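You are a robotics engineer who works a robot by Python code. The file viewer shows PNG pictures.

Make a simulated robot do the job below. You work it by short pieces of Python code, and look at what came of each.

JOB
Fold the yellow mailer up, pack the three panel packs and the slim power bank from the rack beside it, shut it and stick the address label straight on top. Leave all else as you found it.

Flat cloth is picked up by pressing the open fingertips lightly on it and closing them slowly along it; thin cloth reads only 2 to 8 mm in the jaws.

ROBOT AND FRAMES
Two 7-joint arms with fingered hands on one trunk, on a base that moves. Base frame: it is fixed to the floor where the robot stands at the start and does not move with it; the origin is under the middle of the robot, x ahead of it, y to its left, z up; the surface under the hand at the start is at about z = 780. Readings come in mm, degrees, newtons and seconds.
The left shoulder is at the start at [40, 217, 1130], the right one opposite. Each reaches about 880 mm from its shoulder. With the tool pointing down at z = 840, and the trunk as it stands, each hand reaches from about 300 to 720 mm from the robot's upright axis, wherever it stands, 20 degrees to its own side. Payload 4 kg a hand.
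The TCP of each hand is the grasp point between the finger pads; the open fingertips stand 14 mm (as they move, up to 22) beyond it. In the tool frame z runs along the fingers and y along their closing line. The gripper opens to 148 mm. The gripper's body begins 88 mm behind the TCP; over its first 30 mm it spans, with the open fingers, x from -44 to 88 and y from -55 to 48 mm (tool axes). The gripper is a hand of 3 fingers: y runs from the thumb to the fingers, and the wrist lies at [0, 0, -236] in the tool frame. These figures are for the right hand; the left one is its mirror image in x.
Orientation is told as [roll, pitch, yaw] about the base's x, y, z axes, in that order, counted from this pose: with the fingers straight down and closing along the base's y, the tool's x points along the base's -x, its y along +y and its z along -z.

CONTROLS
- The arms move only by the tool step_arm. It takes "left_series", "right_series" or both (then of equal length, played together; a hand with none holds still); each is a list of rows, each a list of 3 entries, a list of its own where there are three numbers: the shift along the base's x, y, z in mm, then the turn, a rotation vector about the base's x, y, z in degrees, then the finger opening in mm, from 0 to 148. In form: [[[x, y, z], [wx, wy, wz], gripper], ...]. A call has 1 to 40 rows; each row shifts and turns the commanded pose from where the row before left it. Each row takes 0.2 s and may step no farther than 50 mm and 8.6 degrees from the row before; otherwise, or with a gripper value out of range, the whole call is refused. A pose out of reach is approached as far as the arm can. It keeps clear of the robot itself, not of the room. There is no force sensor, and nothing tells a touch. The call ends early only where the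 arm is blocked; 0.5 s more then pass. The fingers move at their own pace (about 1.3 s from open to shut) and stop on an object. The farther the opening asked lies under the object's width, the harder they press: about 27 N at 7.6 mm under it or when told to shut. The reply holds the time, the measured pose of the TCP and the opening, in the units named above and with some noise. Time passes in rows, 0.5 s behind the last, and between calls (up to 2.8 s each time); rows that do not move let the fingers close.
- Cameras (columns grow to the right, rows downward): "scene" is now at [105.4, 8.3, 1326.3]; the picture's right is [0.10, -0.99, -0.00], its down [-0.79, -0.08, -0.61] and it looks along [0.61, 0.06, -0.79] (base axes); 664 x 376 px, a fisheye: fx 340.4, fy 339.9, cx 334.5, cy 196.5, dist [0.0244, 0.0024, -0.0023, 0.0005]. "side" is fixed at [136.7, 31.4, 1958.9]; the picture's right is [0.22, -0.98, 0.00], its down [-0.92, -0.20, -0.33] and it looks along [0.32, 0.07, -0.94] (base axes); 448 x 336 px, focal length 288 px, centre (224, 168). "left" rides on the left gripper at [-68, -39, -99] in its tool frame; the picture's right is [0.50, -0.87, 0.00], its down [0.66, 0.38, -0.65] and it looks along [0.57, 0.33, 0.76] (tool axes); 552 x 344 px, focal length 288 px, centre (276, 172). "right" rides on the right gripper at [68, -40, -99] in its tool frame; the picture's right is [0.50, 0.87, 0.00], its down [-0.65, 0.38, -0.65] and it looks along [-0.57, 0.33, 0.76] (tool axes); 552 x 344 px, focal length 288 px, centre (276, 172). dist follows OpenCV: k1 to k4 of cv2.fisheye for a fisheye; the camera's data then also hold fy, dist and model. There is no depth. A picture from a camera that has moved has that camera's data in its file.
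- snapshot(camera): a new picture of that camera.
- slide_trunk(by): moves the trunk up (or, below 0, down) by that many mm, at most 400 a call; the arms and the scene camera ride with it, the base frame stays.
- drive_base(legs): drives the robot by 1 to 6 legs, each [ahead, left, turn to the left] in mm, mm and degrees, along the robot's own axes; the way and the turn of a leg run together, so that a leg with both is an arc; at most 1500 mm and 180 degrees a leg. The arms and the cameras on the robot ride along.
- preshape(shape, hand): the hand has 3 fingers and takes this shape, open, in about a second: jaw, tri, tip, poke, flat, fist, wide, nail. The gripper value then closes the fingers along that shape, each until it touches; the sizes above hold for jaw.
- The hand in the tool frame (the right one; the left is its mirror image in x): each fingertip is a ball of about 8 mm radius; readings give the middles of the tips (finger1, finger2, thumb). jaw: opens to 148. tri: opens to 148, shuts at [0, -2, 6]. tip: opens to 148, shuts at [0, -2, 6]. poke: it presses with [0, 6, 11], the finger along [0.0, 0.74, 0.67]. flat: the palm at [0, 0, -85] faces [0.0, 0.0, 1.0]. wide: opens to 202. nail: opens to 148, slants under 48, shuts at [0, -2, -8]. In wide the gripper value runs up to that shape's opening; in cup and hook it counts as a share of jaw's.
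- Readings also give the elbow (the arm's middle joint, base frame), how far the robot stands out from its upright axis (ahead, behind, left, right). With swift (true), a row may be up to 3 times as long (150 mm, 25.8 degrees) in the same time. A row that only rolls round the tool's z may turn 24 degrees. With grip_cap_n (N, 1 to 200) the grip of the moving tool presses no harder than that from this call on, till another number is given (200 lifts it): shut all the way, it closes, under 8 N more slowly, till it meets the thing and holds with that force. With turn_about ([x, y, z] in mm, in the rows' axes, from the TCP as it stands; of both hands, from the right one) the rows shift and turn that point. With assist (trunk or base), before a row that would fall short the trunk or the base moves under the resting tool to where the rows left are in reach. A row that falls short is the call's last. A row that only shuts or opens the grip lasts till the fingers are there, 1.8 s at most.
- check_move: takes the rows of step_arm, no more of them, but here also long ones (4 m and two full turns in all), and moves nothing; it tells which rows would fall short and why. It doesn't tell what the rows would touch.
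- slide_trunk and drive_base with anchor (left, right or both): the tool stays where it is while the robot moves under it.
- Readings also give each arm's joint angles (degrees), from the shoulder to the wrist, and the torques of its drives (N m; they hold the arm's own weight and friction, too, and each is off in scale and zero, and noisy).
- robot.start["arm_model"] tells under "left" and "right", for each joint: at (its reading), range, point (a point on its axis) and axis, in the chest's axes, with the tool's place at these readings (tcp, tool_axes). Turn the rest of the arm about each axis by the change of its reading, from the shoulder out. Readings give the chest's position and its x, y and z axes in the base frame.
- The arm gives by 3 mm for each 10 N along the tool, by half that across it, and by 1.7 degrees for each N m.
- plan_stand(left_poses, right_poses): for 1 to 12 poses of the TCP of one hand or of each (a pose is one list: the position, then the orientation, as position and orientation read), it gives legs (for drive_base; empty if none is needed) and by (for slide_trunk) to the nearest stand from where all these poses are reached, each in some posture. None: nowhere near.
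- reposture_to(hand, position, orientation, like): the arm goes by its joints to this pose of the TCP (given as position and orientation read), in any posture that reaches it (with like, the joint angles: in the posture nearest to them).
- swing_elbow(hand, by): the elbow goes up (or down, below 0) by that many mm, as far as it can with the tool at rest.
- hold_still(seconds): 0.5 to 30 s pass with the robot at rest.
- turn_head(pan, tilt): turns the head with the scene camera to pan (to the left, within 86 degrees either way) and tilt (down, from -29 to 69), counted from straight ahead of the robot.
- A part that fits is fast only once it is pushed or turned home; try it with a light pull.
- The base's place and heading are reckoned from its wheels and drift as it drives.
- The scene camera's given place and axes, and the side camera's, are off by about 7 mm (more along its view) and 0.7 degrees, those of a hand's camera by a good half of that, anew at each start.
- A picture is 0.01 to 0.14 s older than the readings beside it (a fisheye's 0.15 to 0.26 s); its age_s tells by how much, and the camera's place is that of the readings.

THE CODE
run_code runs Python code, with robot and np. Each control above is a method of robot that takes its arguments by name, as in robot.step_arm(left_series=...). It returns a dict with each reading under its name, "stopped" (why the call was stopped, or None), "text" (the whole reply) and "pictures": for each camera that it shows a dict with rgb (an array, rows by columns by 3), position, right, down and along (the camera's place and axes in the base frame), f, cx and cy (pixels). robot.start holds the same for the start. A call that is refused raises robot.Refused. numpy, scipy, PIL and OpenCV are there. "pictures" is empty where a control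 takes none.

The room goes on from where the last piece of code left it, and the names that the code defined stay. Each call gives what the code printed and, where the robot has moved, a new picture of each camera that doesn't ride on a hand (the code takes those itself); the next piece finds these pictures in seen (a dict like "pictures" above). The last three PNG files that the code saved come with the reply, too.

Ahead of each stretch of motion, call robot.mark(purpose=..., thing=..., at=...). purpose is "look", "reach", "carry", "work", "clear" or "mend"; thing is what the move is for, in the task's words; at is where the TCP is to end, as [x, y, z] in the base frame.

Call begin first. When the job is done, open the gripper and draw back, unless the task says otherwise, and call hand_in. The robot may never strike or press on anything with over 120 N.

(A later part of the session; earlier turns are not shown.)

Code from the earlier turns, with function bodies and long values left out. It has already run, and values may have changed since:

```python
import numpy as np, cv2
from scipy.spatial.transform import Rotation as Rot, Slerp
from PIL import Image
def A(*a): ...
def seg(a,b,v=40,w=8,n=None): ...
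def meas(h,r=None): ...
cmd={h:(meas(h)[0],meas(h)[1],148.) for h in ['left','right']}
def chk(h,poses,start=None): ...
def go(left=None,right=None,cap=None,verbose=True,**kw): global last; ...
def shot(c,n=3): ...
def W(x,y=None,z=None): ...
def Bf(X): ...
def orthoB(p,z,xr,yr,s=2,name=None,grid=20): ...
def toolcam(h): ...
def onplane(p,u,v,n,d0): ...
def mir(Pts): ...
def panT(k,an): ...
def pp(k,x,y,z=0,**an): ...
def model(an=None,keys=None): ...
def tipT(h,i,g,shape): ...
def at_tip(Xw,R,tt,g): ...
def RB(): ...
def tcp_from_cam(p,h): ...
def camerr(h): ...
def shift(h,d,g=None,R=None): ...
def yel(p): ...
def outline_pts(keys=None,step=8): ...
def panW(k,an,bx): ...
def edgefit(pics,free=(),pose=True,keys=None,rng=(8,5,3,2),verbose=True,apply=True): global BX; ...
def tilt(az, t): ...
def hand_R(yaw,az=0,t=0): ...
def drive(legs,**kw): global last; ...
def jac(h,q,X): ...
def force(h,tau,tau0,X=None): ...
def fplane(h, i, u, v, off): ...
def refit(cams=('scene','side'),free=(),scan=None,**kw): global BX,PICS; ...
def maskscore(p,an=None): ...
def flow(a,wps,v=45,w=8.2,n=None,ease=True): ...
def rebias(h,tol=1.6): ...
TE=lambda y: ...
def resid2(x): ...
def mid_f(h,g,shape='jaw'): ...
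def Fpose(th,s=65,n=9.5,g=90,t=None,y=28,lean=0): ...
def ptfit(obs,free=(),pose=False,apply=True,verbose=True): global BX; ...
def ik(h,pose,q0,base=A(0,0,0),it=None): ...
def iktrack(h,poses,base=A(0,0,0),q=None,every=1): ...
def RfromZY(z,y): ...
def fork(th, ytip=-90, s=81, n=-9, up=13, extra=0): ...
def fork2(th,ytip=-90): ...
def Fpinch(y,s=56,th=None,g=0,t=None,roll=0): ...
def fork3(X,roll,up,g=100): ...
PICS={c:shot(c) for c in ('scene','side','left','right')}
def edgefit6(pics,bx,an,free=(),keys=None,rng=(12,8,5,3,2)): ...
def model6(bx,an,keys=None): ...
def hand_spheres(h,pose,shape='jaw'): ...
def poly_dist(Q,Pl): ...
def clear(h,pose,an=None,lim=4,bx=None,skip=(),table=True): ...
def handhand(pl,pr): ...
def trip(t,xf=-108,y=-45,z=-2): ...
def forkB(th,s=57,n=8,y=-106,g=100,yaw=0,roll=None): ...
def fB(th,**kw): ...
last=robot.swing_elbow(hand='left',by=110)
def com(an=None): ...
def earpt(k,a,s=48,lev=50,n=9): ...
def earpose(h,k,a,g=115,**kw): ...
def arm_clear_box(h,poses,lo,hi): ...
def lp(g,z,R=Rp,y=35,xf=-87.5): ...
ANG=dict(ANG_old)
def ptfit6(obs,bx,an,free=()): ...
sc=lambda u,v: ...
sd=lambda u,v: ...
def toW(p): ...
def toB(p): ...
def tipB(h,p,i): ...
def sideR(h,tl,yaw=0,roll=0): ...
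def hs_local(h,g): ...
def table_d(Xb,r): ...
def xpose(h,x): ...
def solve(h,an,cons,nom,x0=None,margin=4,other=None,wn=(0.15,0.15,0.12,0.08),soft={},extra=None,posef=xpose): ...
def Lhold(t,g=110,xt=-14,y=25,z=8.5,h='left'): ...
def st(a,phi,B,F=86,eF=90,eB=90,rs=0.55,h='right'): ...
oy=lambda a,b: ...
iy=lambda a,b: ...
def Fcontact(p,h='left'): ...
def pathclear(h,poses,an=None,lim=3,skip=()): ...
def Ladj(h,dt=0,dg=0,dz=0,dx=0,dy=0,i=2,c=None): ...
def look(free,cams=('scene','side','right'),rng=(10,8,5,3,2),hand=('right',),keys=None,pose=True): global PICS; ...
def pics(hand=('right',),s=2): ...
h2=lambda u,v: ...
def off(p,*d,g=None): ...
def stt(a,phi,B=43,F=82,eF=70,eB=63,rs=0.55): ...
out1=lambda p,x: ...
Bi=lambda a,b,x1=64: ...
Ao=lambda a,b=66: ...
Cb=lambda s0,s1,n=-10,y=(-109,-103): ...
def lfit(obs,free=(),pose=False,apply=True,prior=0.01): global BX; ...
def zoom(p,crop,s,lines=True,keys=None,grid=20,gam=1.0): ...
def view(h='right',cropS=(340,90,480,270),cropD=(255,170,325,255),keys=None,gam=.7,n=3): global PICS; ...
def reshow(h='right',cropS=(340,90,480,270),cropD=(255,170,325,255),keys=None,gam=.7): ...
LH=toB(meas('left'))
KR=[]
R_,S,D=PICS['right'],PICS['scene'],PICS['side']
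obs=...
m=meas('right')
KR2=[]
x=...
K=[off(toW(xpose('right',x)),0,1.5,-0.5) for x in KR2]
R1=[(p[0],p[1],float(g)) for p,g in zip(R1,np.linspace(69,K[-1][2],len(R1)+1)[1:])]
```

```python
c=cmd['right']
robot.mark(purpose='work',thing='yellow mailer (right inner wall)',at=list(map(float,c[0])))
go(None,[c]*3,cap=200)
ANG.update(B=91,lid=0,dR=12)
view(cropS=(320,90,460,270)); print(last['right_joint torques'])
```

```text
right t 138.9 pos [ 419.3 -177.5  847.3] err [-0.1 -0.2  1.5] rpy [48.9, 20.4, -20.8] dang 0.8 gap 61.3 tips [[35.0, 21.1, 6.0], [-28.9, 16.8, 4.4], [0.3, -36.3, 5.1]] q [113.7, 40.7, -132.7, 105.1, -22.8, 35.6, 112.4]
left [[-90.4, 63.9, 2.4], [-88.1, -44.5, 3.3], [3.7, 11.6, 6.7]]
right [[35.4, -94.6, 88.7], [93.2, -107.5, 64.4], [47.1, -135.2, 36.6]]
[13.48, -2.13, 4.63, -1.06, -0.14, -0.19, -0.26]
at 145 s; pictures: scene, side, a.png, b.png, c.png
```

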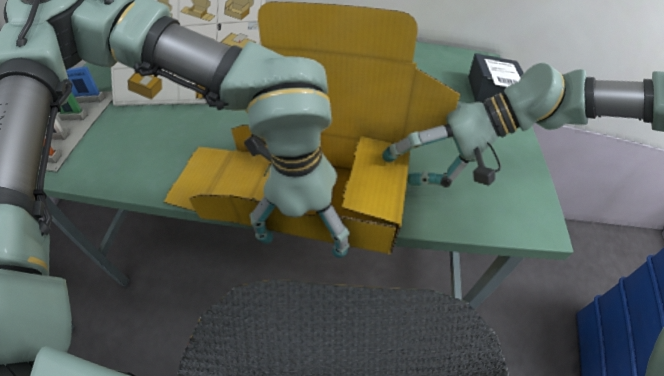

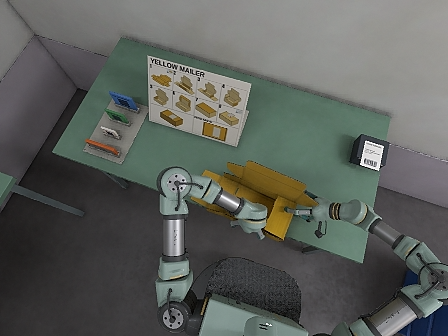

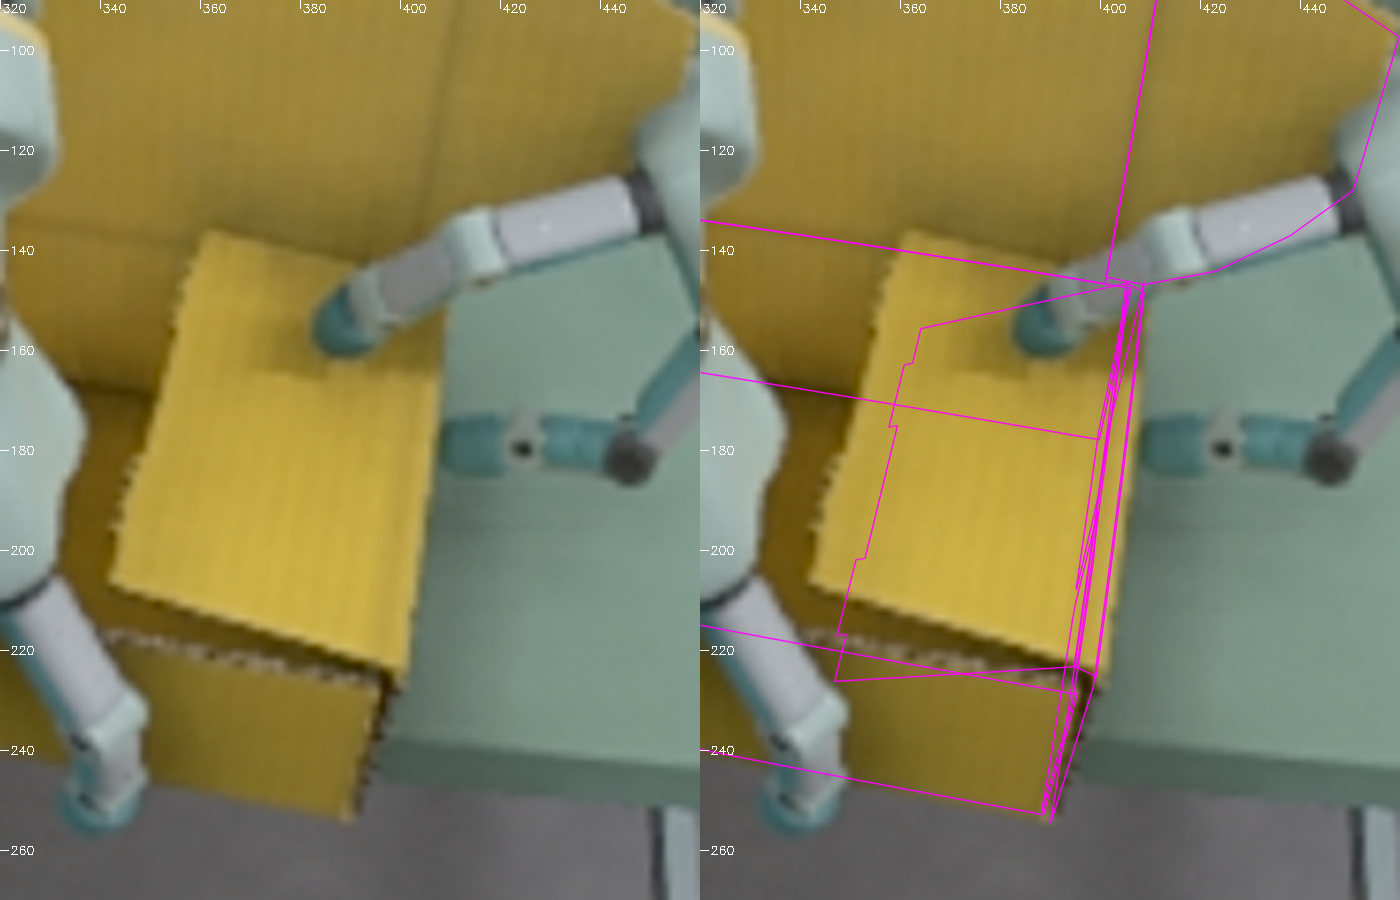

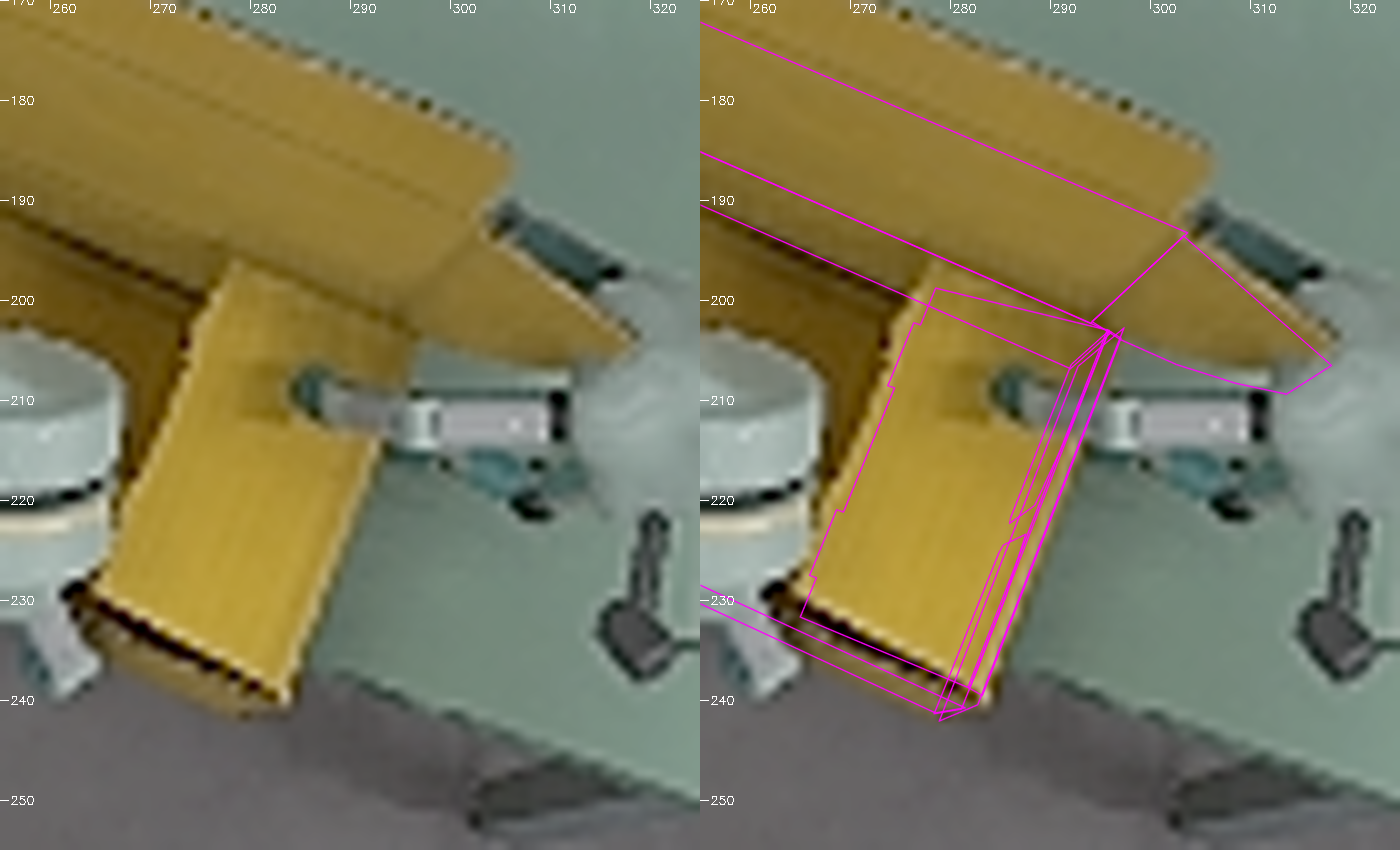

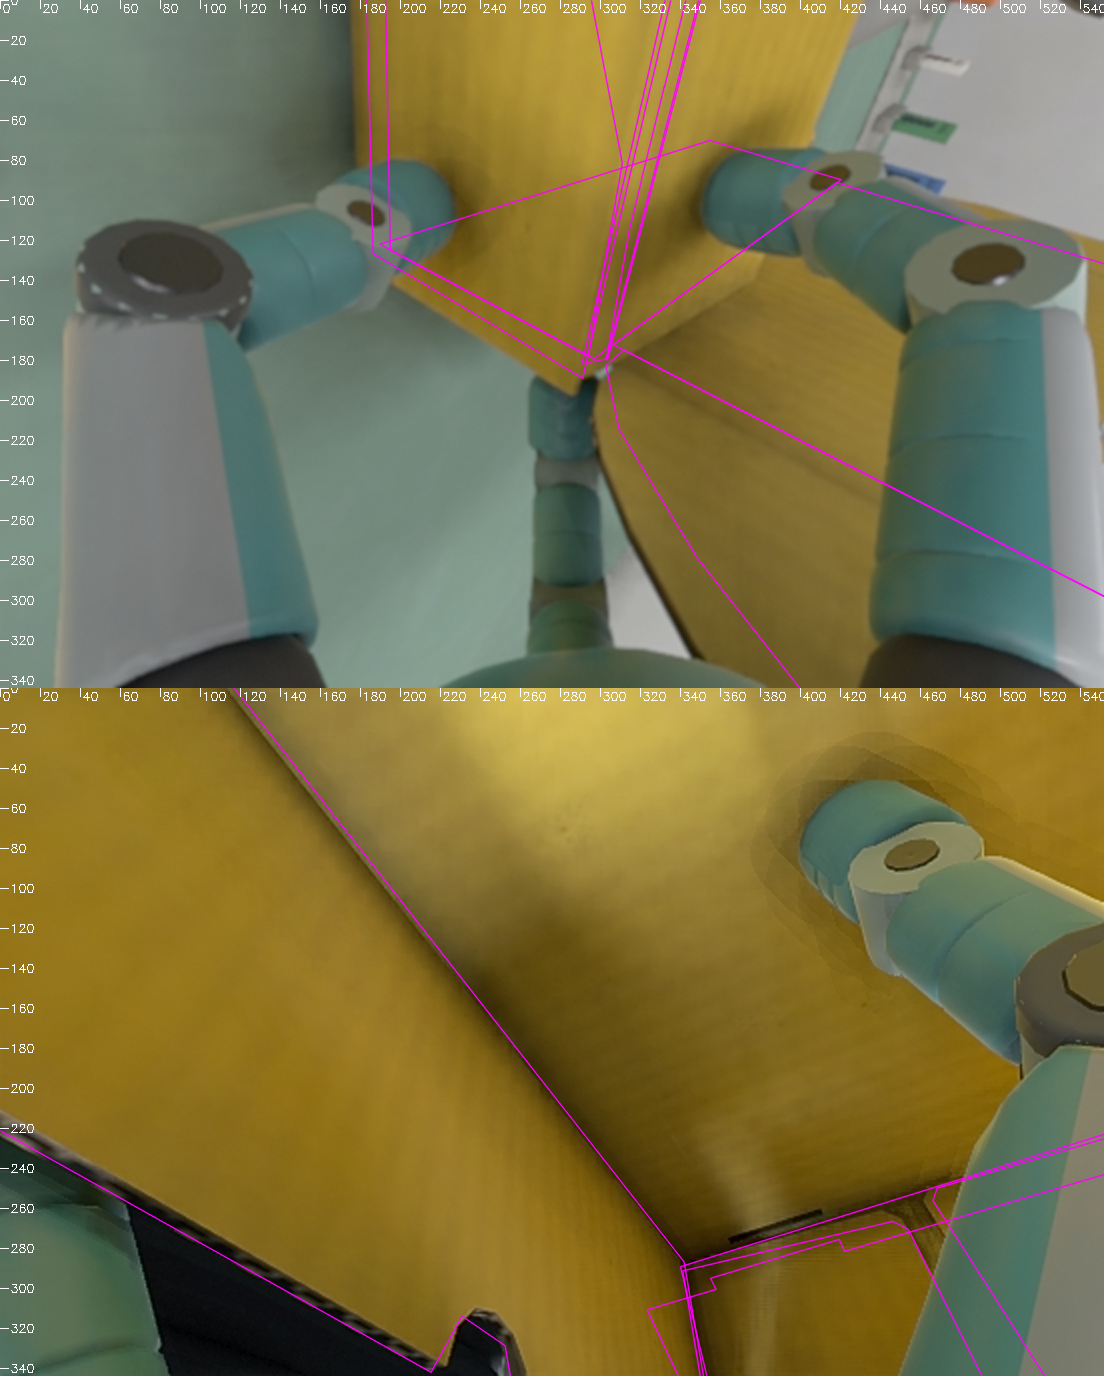

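```python
TT=np.array(last['right_fingertips'])
def poseT(tl,yaw,roll,i,X,h='right',TT=None,g=40):
    R=sideR(h,tl,yaw,roll); return (A(*X)-R@TT[i],R,float(g))
def tipsT(p,TT): return TT@p[1].T+p[0]
def phi_of(f1,alpha=89,S='R'):
    best=None
    for phi in np.arange(20,185,1.):
        R,t=panT('i'+S,{**ANG,'o'+S:alpha,'r'+S:phi*.52,'i'+S:phi*.48}); q=(f1-t)@R
        if q[2]<=-9.7: return phi,round(abs(q[1])-203.5)
mb=toB(meas('right')); cb=toB(cmd['right'])
print(np.round(tipsT(mb,TT)).tolist(),phi_of(tipsT(mb,TT)[0],86))
WP=[poseT(38,8,-5,2,(46,-132,26),TT=TT),poseT(40,-4,8,2,(24,-131.5,29),TT=TT),poseT(46,-4,24,2,(-2,-131.5,36),TT=TT),poseT(64,0,30,2,(-26,-131.5,42),TT=TT),poseT(84,0,30,2,(-30,-131.5,42),TT=TT)]
for p in WP:
    T_=tipsT(p,TT); ph=phi_of(T_[0]); q=toW((p[0],p[1],57))
    print(np.round(T_).tolist(),ph,clear('right',q,{'oR':89,'rR':ph[0]*.52,'iR':ph[0]*.48,'B':88,'dR':10},lim=2,table=False),handhand(meas('left'),q))
R1=flow(cmd['right'],[toW(p) for p in WP],v=10,w=6)
print(len(R1),chk('right',R1))
for (q,e,pts) in iktrack('right',R1)[::2]: print(np.round(q).astype(int),round(e,1))
```

```text
[[35.0, -95.0, 89.0], [93.0, -107.0, 64.0], [47.0, -135.0, 37.0]] (np.float64(93.0), 27)
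[[33.0, -92.0, 78.0], [91.0, -104.0, 55.0], [46.0, -132.0, 26.0]] (np.float64(113.0), 23) {'body-dR': -2, 'tht-oR': 0, 'f1t-iR': -4} ('thp', 'f1t', 91)
[[35.0, -89.0, 79.0], [81.0, -121.0, 48.0], [24.0, -132.0, 29.0]] (np.float64(108.0), 27) {'f2t-B': -4, 'f2t-eBR': -4, 'f2t-oR': -3, 'tht-oR': 0, 'f1t-iR': -4} ('thp', 'f1t', 89)
[[27.0, -88.0, 78.0], [58.0, -131.0, 42.0], [-2.0, -132.0, 36.0]] (np.float64(110.0), 27) {'f2t-oR': -1, 'tht-oR': 0, 'f1t-iR': -4} ('thp', 'f1t', 87)
[[6.0, -78.0, 67.0], [35.0, -131.0, 43.0], [-26.0, -132.0, 42.0]] (np.float64(120.0), 39) {'f2t-oR': 0, 'tht-oR': 0, 'f1t-iR': -4} ('thp', 'f1m', 71)
[[2.0, -73.0, 47.0], [31.0, -130.0, 43.0], [-30.0, -132.0, 42.0]] (np.float64(136.0), 51) {'f2t-oR': 0, 'tht-oR': 0, 'f1t-iR': -3} ('body', 'cam', 33)
14 right hand would fall short: row 12, 13, 14 (row 12: joint 5, 7 at its end (1 is at the shoulder); short by 4.0 mm and 6.0 degrees; another posture of the arm reaches the last pose; with assist the robot looks for a place from which the rows are in reach)
right fingertips at the last pose, as now bent (base frame): [[371.0, -123.0, 829.0], [387.0, -186.0, 825.0], [328.0, -174.0, 824.0]]
[ 111   40 -132  104  -23   34  111] 0.0
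[ 115   40 -137  110  -17   23  123] 0.0
[ 120   38 -143  116  -10   13  133] 0.0
[ 124   36 -145  119  -21   11  159] 0.0
[ 126   31 -145  116  -29   21  170] 24.3
[ 128   23 -145  109  -32   37  170] 52.1
[ 129   14 -145  100  -37   52  170] 74.0
at 147 s; pictures: scene, side
```

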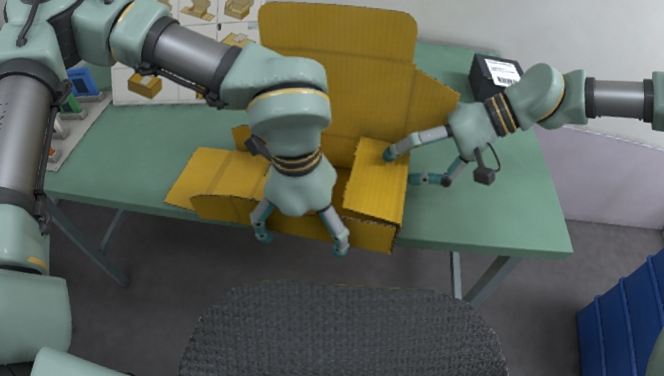

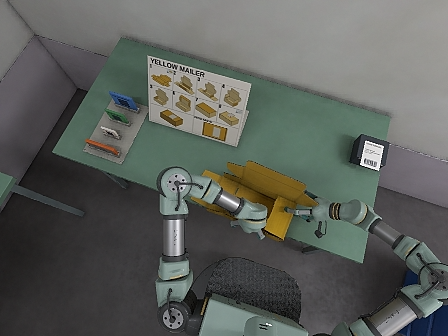

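```python
def short(h,poses):
    t=chk(h,poses); return t.split('\n')[0][:170]
for tl,yaw,roll,xt in((56,0,30,-10),(62,0,30,-10),(68,0,30,-10),(74,0,30,-10),(68,5,26,-10),(74,0,22,-10),(80,0,20,-10),(68,0,30,-30)):
    WP2=WP[:3]+[poseT(tl,yaw,roll,2,(xt,-131.5,38),TT=TT)]
    R1=flow(cmd['right'],[toW(p) for p in WP2],v=10,w=6)
    print(tl,yaw,roll,xt,np.round(tipsT(WP2[-1],TT)).tolist(),len(R1),short('right',R1))
for yw,t1 in((-18,36),(-26,34),(-22,42)):
    WP2=WP[:1]+[poseT(t1,yw/2,8,2,(20,-131.5,30),TT=TT),poseT(t1,yw,16,2,(-2,-131.5,34),TT=TT),poseT(60,yw*.7,26,2,(-20,-131.5,40),TT=TT),WP[-1]]
    R1=flow(cmd['right'],[toW(p) for p in WP2],v=10,w=6)
    print('flip',yw,t1,len(R1),short('right',R1))
```

```text
56 0 30 -10 [[22.0, -82.0, 70.0], [51.0, -131.0, 39.0], [-10.0, -132.0, 38.0]] 10 every row is in reach
62 0 30 -10 [[22.0, -79.0, 65.0], [51.0, -131.0, 39.0], [-10.0, -132.0, 38.0]] 11 every row is in reach
68 0 30 -10 [[22.0, -77.0, 59.0], [51.0, -131.0, 39.0], [-10.0, -132.0, 38.0]] 12 every row is in reach
74 0 30 -10 [[22.0, -75.0, 53.0], [51.0, -130.0, 39.0], [-10.0, -132.0, 38.0]] 13 right hand would fall short: row 13 (row 13: joint 5, 7 at its end (1 is at the shoulder); short by 3.0 mm and 3.0 degrees; another posture of the arm reaches the last po
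68 5 26 -10 [[13.0, -72.0, 60.0], [50.0, -121.0, 41.0], [-10.0, -132.0, 38.0]] 12 every row is in reach
74 0 22 -10 [[14.0, -71.0, 54.0], [50.0, -122.0, 41.0], [-10.0, -132.0, 38.0]] 13 every row is in reach
80 0 20 -10 [[12.0, -69.0, 48.0], [49.0, -120.0, 41.0], [-10.0, -132.0, 38.0]] 14 every row is in reach
68 0 30 -30 [[2.0, -77.0, 59.0], [31.0, -131.0, 39.0], [-30.0, -132.0, 38.0]] 12 right hand would fall short: row 12 (row 12: joint 5, 7 at its end (1 is at the shoulder); short by 5.0 mm and 3.0 degrees; another posture of the arm reaches the last po
flip -18 36 17 every row is in reach
flip -26 34 19 every row is in reach
flip -22 42 17 every row is in reach
at 153 s; pictures: scene, side
```

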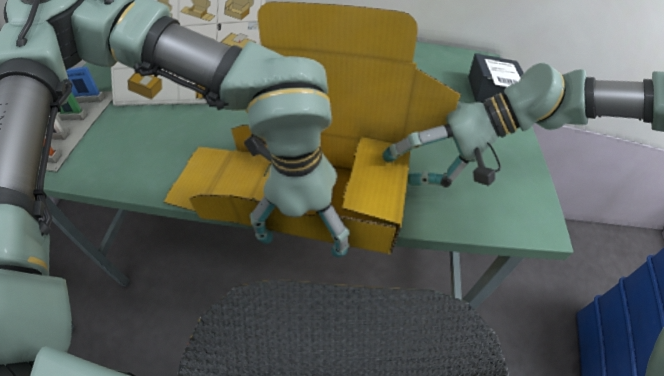

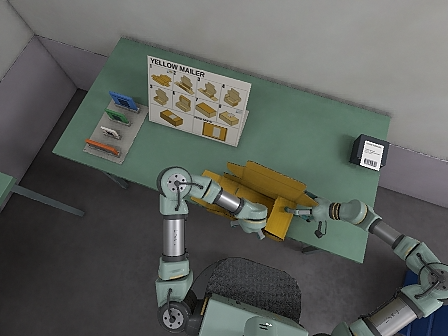

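```python
WP=[poseT(38,8,-5,2,(46,-132,27),TT=TT),poseT(37,-7,0,2,(32,-131.5,27),TT=TT),poseT(41,-18,8,2,(10,-131.5,29),TT=TT),poseT(58,-12,22,2,(-16,-131.5,36),TT=TT),poseT(84,0,30,2,(-30,-131.5,42),TT=TT)]
R1=flow(cmd['right'],[toW(p) for p in WP],v=10,w=5.5)
for p in R1:
    T_=tipsT(toB(p),TT); ph=phi_of(T_[0]); q=(p[0],p[1],57)
    print(np.round(T_).astype(int).tolist(),ph,{k:v for k,v in clear('right',q,{'oR':89,'rR':ph[0]*.52,'iR':ph[0]*.48,'B':88,'dR':10},lim=1,table=False).items() if k not in('f1t-iR','tht-oR')},handhand(meas('left'),q)[2])
print(len(R1),short('right',R1))
```

```text
[[33, -91, 79], [91, -104, 55], [45, -132, 27]] (np.float64(110.0), 24) {'body-dR': -2} 91
[[34, -90, 79], [90, -109, 54], [42, -131, 27]] (np.float64(109.0), 25) {} 91
[[35, -90, 80], [89, -113, 54], [38, -132, 27]] (np.float64(108.0), 25) {} 91
[[36, -91, 80], [86, -118, 53], [33, -132, 27]] (np.float64(108.0), 25) {} 91
[[35, -91, 80], [83, -123, 51], [28, -132, 27]] (np.float64(108.0), 25) {'f2t-B': -1, 'f2t-eBR': -1, 'f2t-oR': -2} 91
[[34, -91, 80], [77, -128, 50], [21, -132, 28]] (np.float64(109.0), 24) {'f2t-B': 0, 'f2t-eBR': 0, 'f2t-oR': -4} 91
[[32, -92, 79], [71, -132, 48], [14, -132, 29]] (np.float64(110.0), 24) {'f2t-oR': 0} 91
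[[30, -91, 77], [65, -135, 47], [6, -132, 30]] (np.float64(113.0), 24) {} 90
[[26, -89, 75], [58, -136, 45], [-1, -133, 32]] (np.float64(117.0), 26) {} 87
[[22, -87, 72], [51, -136, 43], [-9, -133, 34]] (np.float64(120.0), 29) {} 84
[[19, -84, 69], [45, -136, 42], [-15, -132, 36]] (np.float64(122.0), 32) {} 81
[[15, -82, 65], [41, -136, 42], [-19, -132, 37]] (np.float64(125.0), 36) {} 75
[[11, -79, 61], [38, -135, 42], [-23, -132, 38]] (np.float64(128.0), 40) {} 65
[[8, -77, 56], [35, -133, 42], [-26, -132, 39]] (np.float64(131.0), 43) {} 55
[[5, -75, 52], [32, -132, 43], [-28, -132, 41]] (np.float64(134.0), 47) {} 44
[[2, -73, 47], [31, -130, 43], [-30, -132, 42]] (np.float64(136.0), 51) {'f2t-oR': 0} 33
16 every row is in reach
at 155 s; pictures: scene, side
```

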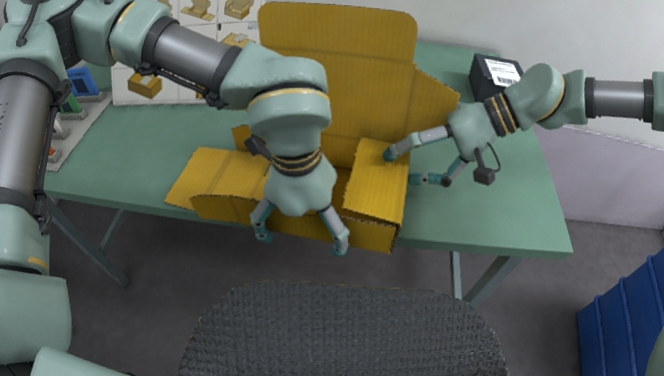

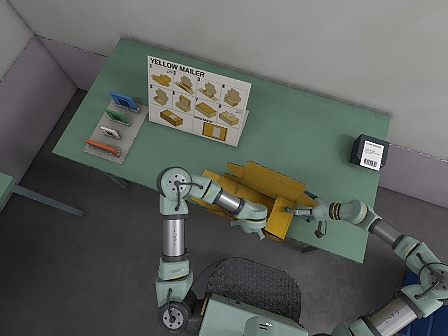

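```python
T64=np.array([tipT('right',i,63,'jaw') for i in range(3)])
p1=poseT(38,8,-5,2,(46,-132,26.5),TT=TT)
WP=[poseT(37,-13,-3,2,(36,-131.5,24),TT=T64,g=63),poseT(42,-19,8,2,(10,-131.5,27),TT=T64,g=63),poseT(58,-12,22,2,(-16,-131.5,35),TT=T64,g=63),poseT(84,0,30,2,(-32,-131.5,42),TT=T64,g=63)]
R0=seg(cmd['right'],toW(p1),n=2)
R1=flow((R0[-1][0],R0[-1][1],63.),[toW(p) for p in WP],v=10,w=5.5)
for p in R1:
    T_=tipsT(toB(p),T64); ph=phi_of(T_[0])
    print(np.round(T_).astype(int).tolist(),ph,{k:v for k,v in clear('right',p,{'oR':87,'rR':ph[0]*.52,'iR':ph[0]*.48,'B':88,'dR':10},lim=1,table=False).items() if k not in('f1t-iR','tht-oR')})
s=short('right',R0+R1); print(len(R1),s)
assert s.startswith('every')
robot.mark(purpose='work',thing='yellow mailer (right inner wall)',at=list(map(float,R1[-1][0])))
go(None,R0+R1[:10])
ANG.update(oR=88,rR=64,iR=54,B=88,dR=5)
view(cropS=(320,90,460,270),n=1); print(last['right_joint torques'])
```

```text
[[35, -92, 78], [99, -107, 55], [43, -134, 23]] (np.float64(113.0), 23) {}
[[38, -91, 79], [99, -112, 55], [41, -134, 24]] (np.float64(111.0), 24) {}
[[40, -91, 79], [99, -117, 54], [39, -133, 24]] (np.float64(110.0), 24) {}
[[41, -90, 79], [98, -121, 54], [37, -132, 24]] (np.float64(109.0), 25) {}
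[[42, -90, 79], [95, -125, 52], [32, -131, 25]] (np.float64(109.0), 25) {}
[[39, -90, 79], [88, -130, 50], [23, -131, 26]] (np.float64(110.0), 25) {}
[[35, -91, 78], [79, -134, 47], [13, -132, 27]] (np.float64(112.0), 24) {'f2t-oR': 1}
[[32, -91, 77], [72, -137, 45], [5, -133, 28]] (np.float64(115.0), 24) {}
[[28, -89, 74], [65, -138, 43], [-3, -133, 30]] (np.float64(117.0), 27) {}
[[24, -86, 72], [58, -138, 42], [-10, -132, 33]] (np.float64(119.0), 30) {}
[[20, -83, 69], [53, -138, 40], [-16, -132, 35]] (np.float64(122.0), 33) {}
[[16, -81, 65], [49, -137, 41], [-20, -132, 36]] (np.float64(125.0), 36) {}
[[12, -78, 61], [45, -136, 41], [-24, -133, 38]] (np.float64(127.0), 40) {}
[[9, -76, 57], [42, -135, 41], [-27, -133, 39]] (np.float64(130.0), 44) {}
[[5, -74, 53], [39, -133, 42], [-30, -132, 40]] (np.float64(132.0), 48) {'f2t-oR': 0}
[[3, -72, 48], [37, -131, 42], [-32, -132, 42]] (np.float64(134.0), 52) {'f2t-oR': -2}
16 every row is in reach
right t 161.0 pos [ 382.4 -175.7  837.6] err [ 1.2 -1.1  1.9] rpy [26.2, 26.2, -68.9] dang 0.8 gap 63.0 tips [[34.4, 19.0, 6.1], [-34.2, 20.7, 5.5], [0.0, -38.8, 6.3]] q [129.9, 30.4, -146.6, 127.0, 83.7, -11.4, 78.3]
left [[-91.2, 63.7, 3.4], [-89.0, -44.6, 4.3], [2.8, 11.3, 7.7]]
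right [[24.8, -87.5, 73.4], [59.9, -138.8, 44.3], [-7.8, -132.3, 35.2]]
[9.78, -2.2, 3.33, 0.92, -0.04, -0.11, -0.28]
at 161 s; pictures: scene, side, a.png, b.png, c.png
```

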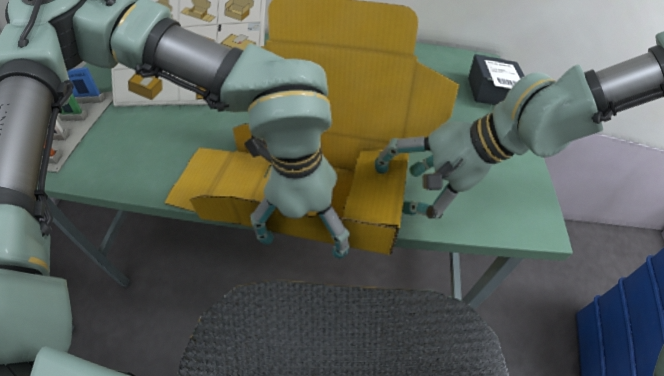

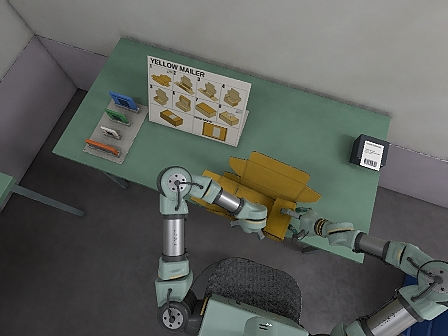

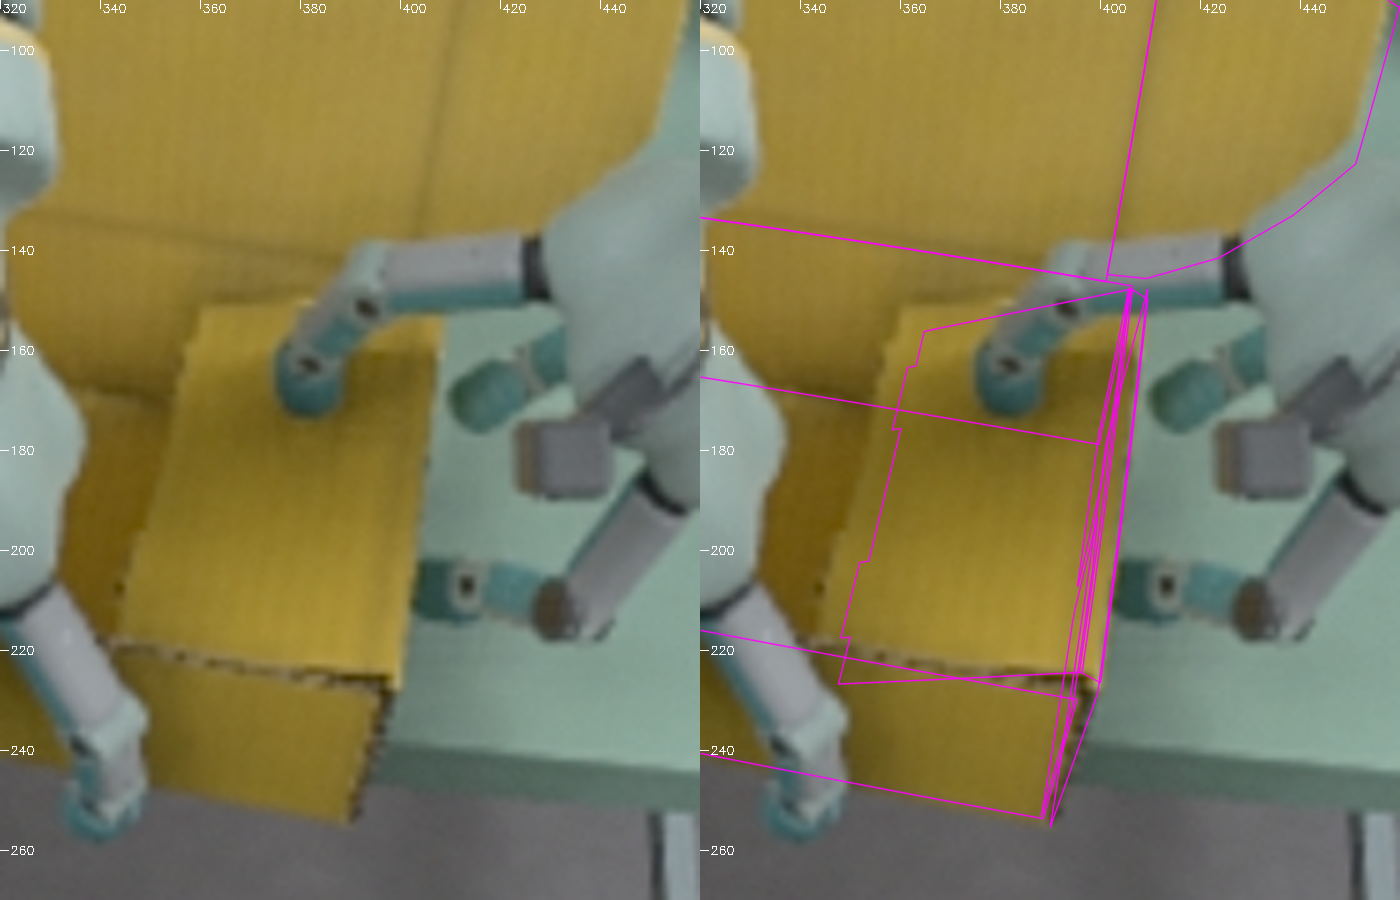

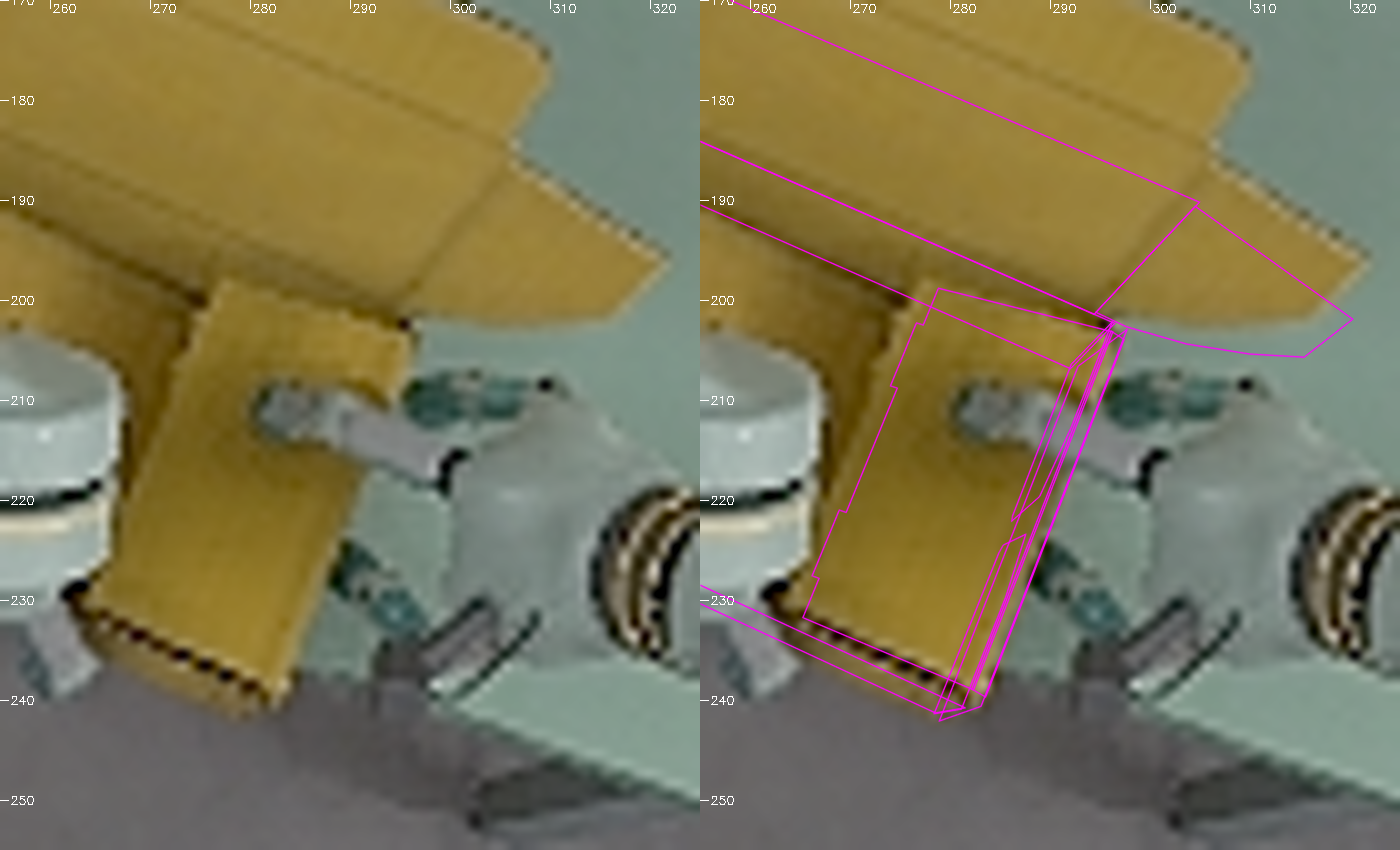

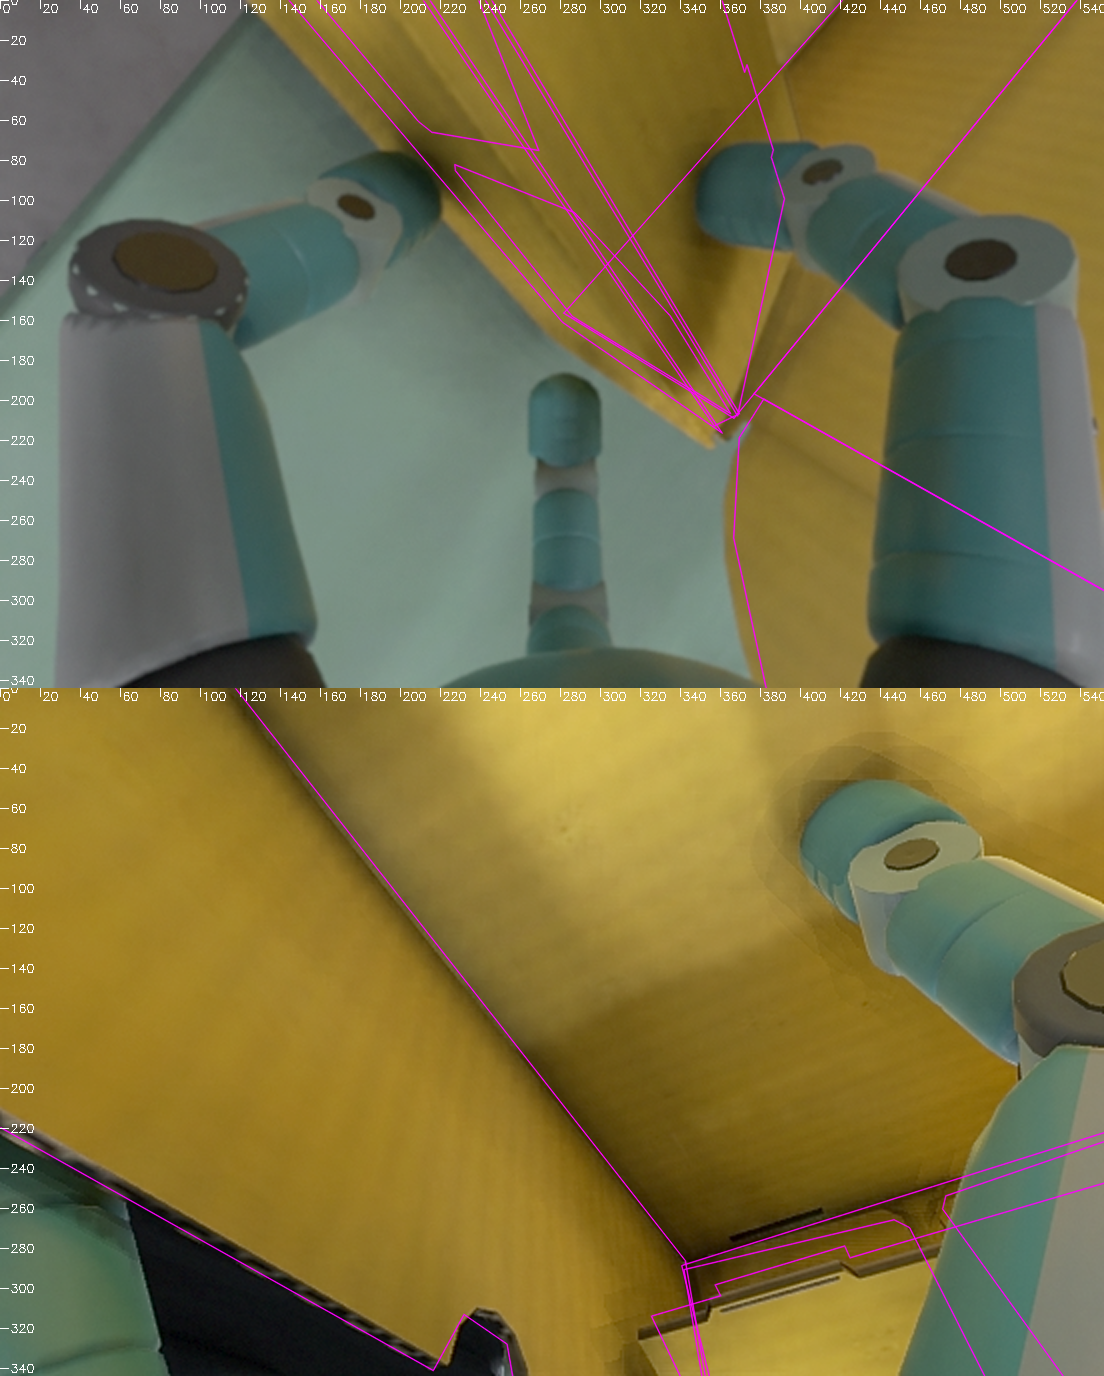

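```python
R2=[off(p,-1,1,-1) for p in R1[10:]]
s=short('right',R2); print(s); assert s.startswith('every')
robot.mark(purpose='work',thing='yellow mailer (right inner wall)',at=list(map(float,R2[-1][0])))
go(None,R2)
ANG.update(oR=88,rR=70,iR=62,B=86,lid=-4,dR=0)
view(cropS=(320,90,460,270),n=1); print(last['right_joint torques'])
```

```text
every row is in reach
right t 162.8 pos [ 361.3 -159.8  830.9] err [-1.3 -0.5 -0.4] rpy [2.8, 5.5, -72.3] dang 0.5 gap 61.4 tips [[33.5, 18.3, 6.1], [-34.2, 20.7, 5.5], [0.0, -38.8, 6.3]] q [125.2, 17.6, -129.3, 115.0, 130.4, -56.7, 70.2]
left [[-90.9, 63.8, 3.2], [-88.8, -42.5, 3.9], [3.1, 12.4, 8.4]]
right [[-0.2, -73.4, 46.9], [35.4, -130.7, 41.2], [-33.2, -130.5, 40.7]]
[12.73, -0.74, 4.29, -1.63, 0.07, -0.22, -0.24]
at 163 s; pictures: scene, side, a.png, b.png, c.png
```

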